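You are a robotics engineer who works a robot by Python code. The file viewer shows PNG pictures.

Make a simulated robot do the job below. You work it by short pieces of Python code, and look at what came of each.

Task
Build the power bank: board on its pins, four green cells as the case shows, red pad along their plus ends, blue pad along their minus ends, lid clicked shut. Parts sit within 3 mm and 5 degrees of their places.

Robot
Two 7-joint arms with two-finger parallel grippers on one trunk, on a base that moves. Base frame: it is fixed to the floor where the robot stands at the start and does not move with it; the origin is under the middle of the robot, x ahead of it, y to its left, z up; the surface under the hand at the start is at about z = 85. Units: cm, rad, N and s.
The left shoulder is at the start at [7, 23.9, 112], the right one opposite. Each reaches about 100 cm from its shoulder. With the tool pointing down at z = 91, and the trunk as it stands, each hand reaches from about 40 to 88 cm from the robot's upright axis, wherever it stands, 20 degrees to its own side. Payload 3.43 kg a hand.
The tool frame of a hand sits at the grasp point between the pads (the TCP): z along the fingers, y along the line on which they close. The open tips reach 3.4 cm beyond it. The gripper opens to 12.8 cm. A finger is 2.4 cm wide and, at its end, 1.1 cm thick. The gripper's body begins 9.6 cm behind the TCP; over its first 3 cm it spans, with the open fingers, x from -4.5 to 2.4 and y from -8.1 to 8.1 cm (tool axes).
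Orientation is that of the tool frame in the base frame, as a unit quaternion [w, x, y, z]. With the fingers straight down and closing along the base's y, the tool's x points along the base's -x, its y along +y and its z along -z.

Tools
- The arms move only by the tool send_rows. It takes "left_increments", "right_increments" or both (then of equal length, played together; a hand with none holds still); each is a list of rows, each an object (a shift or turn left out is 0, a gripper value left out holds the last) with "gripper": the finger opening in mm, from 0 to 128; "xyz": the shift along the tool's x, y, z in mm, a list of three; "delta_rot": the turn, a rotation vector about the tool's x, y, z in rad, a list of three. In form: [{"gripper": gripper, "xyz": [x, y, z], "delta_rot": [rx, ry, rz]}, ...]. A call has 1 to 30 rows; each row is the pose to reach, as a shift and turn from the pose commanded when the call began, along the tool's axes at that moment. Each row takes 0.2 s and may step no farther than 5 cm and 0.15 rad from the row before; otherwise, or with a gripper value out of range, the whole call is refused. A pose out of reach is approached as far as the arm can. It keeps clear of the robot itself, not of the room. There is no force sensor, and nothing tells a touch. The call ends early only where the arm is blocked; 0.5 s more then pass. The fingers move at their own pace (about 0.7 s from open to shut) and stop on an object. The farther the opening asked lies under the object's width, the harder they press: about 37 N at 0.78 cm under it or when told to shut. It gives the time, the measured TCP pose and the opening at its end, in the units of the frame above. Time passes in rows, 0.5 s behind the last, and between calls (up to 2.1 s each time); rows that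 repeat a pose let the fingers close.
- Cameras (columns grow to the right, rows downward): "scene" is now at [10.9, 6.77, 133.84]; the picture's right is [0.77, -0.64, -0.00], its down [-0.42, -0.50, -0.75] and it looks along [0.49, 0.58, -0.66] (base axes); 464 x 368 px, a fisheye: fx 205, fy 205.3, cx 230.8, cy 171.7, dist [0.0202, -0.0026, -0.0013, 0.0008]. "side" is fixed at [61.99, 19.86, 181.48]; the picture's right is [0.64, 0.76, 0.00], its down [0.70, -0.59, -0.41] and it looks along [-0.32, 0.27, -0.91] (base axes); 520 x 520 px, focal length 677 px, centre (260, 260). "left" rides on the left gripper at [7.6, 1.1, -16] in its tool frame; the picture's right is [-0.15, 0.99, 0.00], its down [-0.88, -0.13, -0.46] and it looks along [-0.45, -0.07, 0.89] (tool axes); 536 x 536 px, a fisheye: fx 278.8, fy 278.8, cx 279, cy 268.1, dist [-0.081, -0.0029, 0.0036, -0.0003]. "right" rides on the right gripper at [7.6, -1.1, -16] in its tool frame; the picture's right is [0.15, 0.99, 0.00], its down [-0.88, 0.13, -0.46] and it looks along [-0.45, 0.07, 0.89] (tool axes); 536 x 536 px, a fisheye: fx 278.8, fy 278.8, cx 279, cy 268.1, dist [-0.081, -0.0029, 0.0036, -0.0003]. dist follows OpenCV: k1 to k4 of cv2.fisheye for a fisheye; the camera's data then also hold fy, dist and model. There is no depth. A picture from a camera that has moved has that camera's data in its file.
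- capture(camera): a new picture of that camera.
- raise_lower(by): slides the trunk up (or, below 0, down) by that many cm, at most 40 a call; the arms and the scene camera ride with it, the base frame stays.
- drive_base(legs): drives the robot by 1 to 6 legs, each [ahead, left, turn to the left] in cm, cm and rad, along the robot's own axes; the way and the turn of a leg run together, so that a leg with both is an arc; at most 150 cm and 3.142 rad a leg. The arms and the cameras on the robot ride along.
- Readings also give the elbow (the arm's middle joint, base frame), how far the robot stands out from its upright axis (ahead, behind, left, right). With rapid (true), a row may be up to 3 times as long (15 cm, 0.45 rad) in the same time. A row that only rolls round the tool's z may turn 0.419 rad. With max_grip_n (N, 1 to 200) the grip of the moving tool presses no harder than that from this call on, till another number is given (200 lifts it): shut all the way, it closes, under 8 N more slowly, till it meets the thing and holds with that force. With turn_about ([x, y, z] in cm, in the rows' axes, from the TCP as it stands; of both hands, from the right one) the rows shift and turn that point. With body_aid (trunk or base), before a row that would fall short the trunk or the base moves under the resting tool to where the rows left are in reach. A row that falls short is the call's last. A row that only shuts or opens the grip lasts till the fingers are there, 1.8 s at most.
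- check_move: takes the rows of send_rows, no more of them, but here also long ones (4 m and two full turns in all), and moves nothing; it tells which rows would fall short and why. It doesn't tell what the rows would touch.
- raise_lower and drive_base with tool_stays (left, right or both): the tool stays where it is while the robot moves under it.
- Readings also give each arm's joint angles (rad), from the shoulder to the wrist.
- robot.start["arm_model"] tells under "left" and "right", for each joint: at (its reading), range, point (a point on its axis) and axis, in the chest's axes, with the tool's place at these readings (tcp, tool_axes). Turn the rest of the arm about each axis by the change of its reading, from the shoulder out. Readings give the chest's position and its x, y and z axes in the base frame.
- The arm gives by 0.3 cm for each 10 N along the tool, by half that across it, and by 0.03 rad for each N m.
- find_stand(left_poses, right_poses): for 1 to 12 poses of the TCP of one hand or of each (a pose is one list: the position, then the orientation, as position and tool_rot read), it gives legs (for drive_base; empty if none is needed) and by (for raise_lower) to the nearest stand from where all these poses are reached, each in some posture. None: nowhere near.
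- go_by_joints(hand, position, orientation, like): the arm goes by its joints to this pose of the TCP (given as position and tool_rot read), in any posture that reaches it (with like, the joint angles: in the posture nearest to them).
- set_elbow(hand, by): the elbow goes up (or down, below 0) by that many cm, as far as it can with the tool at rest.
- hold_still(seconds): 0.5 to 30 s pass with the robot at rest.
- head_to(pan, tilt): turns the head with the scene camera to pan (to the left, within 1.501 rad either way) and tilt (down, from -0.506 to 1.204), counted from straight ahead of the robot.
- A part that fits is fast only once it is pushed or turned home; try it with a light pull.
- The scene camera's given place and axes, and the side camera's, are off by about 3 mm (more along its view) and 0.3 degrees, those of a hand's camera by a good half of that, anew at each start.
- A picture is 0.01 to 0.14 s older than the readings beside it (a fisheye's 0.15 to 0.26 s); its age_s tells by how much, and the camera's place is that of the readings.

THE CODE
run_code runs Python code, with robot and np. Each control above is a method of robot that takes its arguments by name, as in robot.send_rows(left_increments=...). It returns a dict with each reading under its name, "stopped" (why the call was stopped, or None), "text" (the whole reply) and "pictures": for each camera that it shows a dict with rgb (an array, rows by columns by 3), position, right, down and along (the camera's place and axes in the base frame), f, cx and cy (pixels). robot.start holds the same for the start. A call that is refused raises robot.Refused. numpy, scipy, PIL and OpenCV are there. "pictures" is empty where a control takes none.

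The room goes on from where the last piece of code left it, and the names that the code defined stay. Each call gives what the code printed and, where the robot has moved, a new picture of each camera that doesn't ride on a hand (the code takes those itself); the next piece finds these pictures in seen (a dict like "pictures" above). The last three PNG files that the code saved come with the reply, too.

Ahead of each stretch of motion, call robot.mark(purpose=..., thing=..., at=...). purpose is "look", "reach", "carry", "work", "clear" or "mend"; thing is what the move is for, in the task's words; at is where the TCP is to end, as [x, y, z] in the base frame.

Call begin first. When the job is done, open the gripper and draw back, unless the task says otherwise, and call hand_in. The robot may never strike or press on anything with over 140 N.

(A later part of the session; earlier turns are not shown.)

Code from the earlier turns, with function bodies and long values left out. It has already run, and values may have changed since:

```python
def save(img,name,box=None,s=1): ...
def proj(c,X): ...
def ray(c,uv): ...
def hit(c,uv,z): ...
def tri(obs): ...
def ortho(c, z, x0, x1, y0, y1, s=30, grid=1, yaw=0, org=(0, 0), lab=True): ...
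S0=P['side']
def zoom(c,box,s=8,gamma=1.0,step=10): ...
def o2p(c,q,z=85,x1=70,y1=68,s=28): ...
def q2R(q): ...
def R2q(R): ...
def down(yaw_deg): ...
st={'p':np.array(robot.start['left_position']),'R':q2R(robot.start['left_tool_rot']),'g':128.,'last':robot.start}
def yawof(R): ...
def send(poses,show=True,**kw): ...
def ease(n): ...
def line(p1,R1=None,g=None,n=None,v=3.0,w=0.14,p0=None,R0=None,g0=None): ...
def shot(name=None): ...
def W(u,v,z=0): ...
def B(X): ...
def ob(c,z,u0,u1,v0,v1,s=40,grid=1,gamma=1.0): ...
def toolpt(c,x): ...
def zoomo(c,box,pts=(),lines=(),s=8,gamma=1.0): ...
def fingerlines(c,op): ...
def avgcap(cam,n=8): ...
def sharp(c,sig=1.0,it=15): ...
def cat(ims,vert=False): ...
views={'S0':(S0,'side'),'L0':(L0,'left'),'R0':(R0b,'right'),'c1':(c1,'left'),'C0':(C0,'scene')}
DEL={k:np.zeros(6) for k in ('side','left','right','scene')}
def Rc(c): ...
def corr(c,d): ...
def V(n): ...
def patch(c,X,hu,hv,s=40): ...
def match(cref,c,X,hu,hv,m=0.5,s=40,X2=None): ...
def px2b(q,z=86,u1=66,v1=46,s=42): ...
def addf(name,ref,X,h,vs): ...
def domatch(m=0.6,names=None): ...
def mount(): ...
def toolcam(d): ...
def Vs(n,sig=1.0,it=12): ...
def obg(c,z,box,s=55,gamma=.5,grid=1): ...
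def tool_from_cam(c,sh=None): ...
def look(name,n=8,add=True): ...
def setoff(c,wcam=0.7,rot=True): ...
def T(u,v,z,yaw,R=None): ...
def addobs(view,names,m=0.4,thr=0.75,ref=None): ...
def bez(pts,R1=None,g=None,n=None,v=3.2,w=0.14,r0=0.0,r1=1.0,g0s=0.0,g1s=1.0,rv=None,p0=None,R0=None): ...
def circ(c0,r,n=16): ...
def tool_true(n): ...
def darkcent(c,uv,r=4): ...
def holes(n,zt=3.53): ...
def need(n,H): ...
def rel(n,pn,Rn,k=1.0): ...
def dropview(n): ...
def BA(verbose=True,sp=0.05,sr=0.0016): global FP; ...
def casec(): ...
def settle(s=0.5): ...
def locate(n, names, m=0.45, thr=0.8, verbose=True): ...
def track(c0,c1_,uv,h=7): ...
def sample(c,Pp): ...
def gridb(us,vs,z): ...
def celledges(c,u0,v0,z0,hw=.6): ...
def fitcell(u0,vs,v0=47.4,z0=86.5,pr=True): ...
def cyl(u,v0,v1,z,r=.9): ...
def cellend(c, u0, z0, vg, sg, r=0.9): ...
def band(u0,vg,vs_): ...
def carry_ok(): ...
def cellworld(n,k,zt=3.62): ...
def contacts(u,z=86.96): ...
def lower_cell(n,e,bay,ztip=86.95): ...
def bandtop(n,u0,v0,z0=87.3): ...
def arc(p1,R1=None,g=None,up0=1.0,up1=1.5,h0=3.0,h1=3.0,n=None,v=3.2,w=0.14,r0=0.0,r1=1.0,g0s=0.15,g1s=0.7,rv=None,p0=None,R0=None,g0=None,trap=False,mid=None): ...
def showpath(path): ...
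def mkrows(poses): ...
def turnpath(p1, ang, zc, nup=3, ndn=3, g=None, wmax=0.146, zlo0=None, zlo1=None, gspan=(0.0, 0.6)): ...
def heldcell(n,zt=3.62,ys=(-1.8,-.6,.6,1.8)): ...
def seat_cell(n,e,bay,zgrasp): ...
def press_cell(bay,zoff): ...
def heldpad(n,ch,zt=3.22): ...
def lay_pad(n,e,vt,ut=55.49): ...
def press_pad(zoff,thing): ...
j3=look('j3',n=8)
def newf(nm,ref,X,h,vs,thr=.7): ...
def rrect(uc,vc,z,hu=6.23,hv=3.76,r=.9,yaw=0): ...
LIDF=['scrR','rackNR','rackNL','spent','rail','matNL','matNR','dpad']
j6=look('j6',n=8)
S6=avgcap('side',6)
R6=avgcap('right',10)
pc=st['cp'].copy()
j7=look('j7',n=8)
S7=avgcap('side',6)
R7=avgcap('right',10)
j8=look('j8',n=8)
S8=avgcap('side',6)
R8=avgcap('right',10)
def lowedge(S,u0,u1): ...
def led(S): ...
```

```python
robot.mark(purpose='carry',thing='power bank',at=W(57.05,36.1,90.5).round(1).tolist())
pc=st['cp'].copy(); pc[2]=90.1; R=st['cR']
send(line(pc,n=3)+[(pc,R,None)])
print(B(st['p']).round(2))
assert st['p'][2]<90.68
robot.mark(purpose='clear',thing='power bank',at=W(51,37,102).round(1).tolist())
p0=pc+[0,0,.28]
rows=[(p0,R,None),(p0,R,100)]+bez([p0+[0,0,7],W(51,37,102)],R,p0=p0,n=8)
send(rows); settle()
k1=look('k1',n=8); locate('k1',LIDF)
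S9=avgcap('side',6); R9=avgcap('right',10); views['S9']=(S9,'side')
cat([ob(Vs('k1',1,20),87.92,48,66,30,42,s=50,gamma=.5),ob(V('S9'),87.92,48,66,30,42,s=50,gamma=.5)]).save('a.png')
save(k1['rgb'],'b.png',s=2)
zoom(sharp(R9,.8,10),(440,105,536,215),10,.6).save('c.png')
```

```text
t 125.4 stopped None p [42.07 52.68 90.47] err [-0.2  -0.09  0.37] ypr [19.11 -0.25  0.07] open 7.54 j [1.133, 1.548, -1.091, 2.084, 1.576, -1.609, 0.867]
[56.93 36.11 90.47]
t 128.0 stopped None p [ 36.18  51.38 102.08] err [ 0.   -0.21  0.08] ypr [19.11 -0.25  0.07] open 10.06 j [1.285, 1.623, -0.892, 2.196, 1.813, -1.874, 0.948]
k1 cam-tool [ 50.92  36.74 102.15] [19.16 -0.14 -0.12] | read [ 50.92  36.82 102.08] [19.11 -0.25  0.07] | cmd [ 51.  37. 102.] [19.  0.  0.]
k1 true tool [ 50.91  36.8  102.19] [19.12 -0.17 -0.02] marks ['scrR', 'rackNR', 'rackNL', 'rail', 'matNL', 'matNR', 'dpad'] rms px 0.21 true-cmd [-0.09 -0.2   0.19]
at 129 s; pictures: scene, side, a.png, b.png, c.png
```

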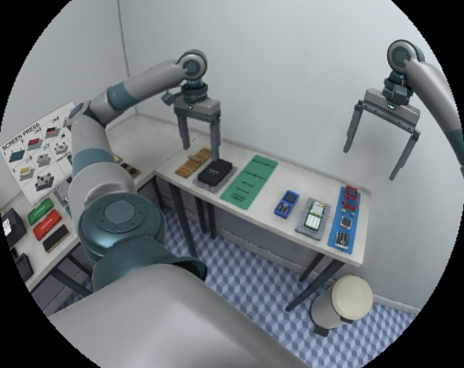

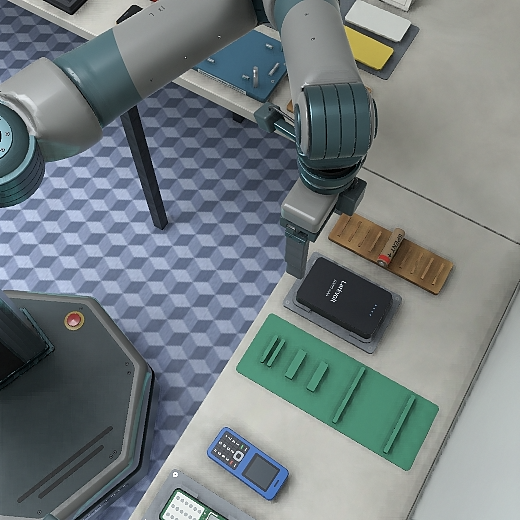

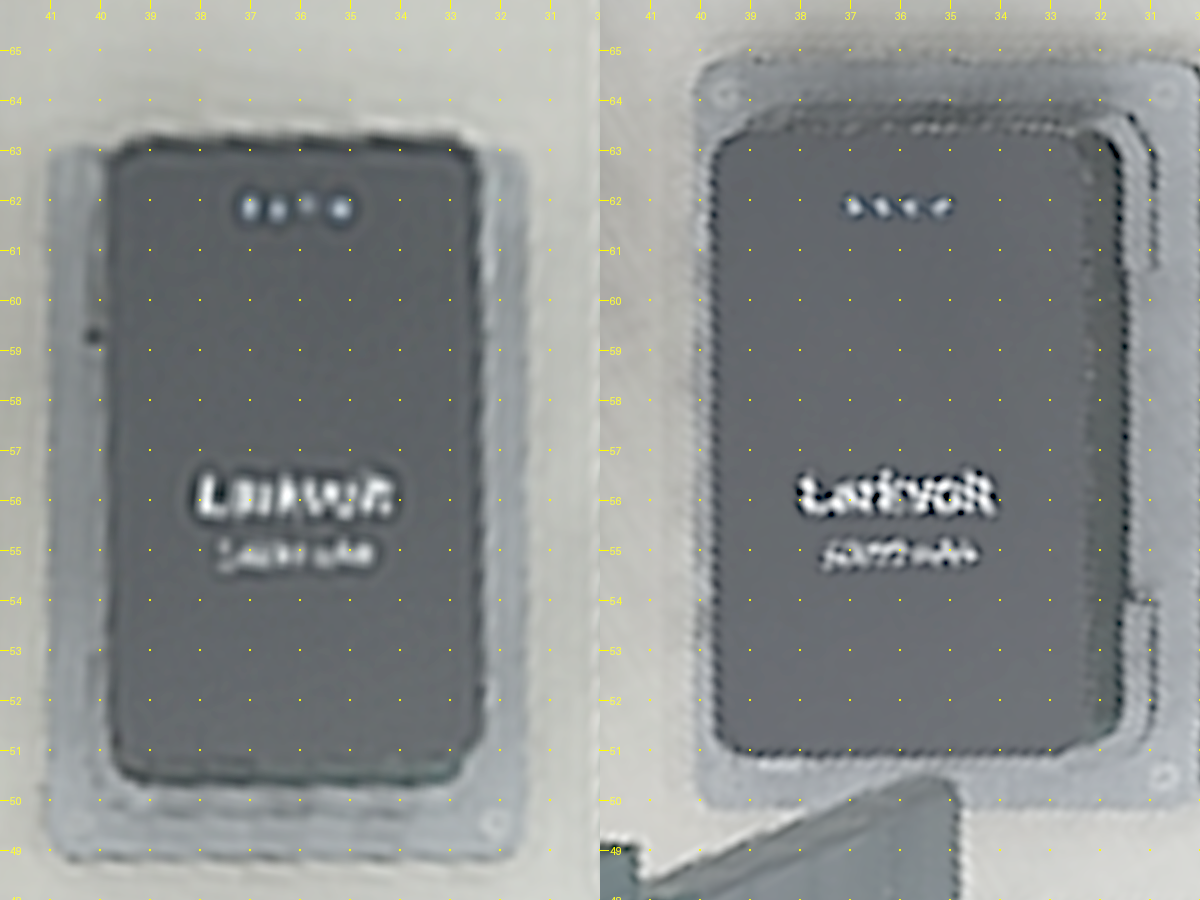

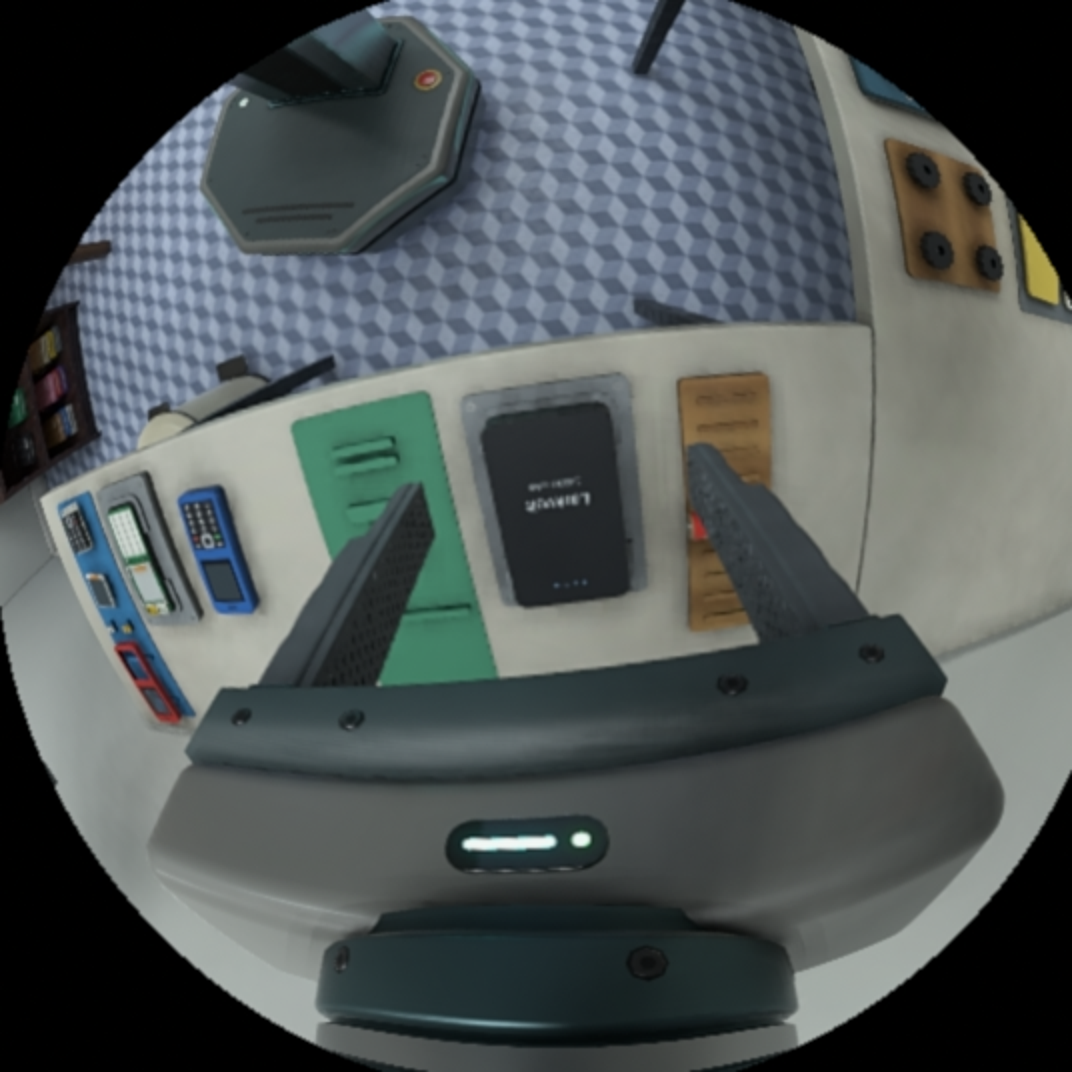

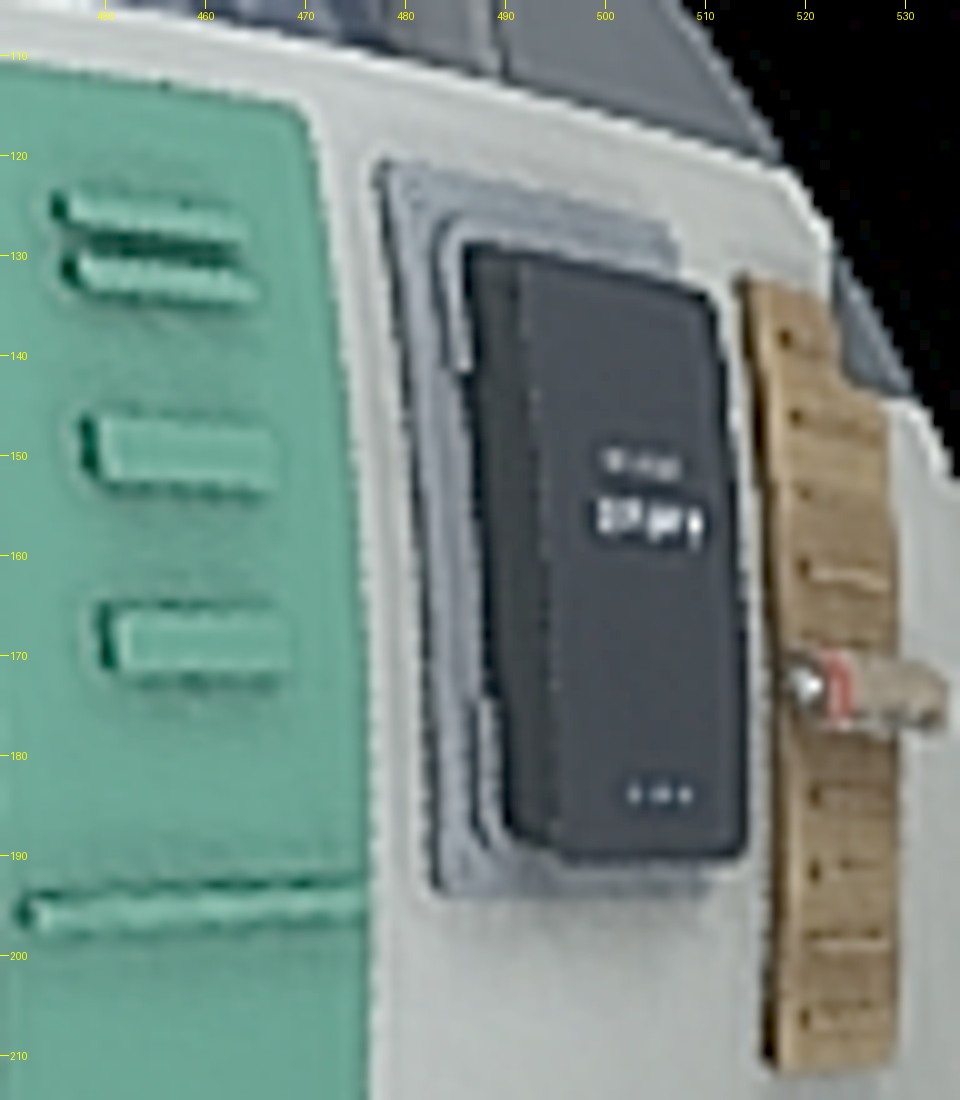

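Request:
hand_in()

```text
Handed in.
```

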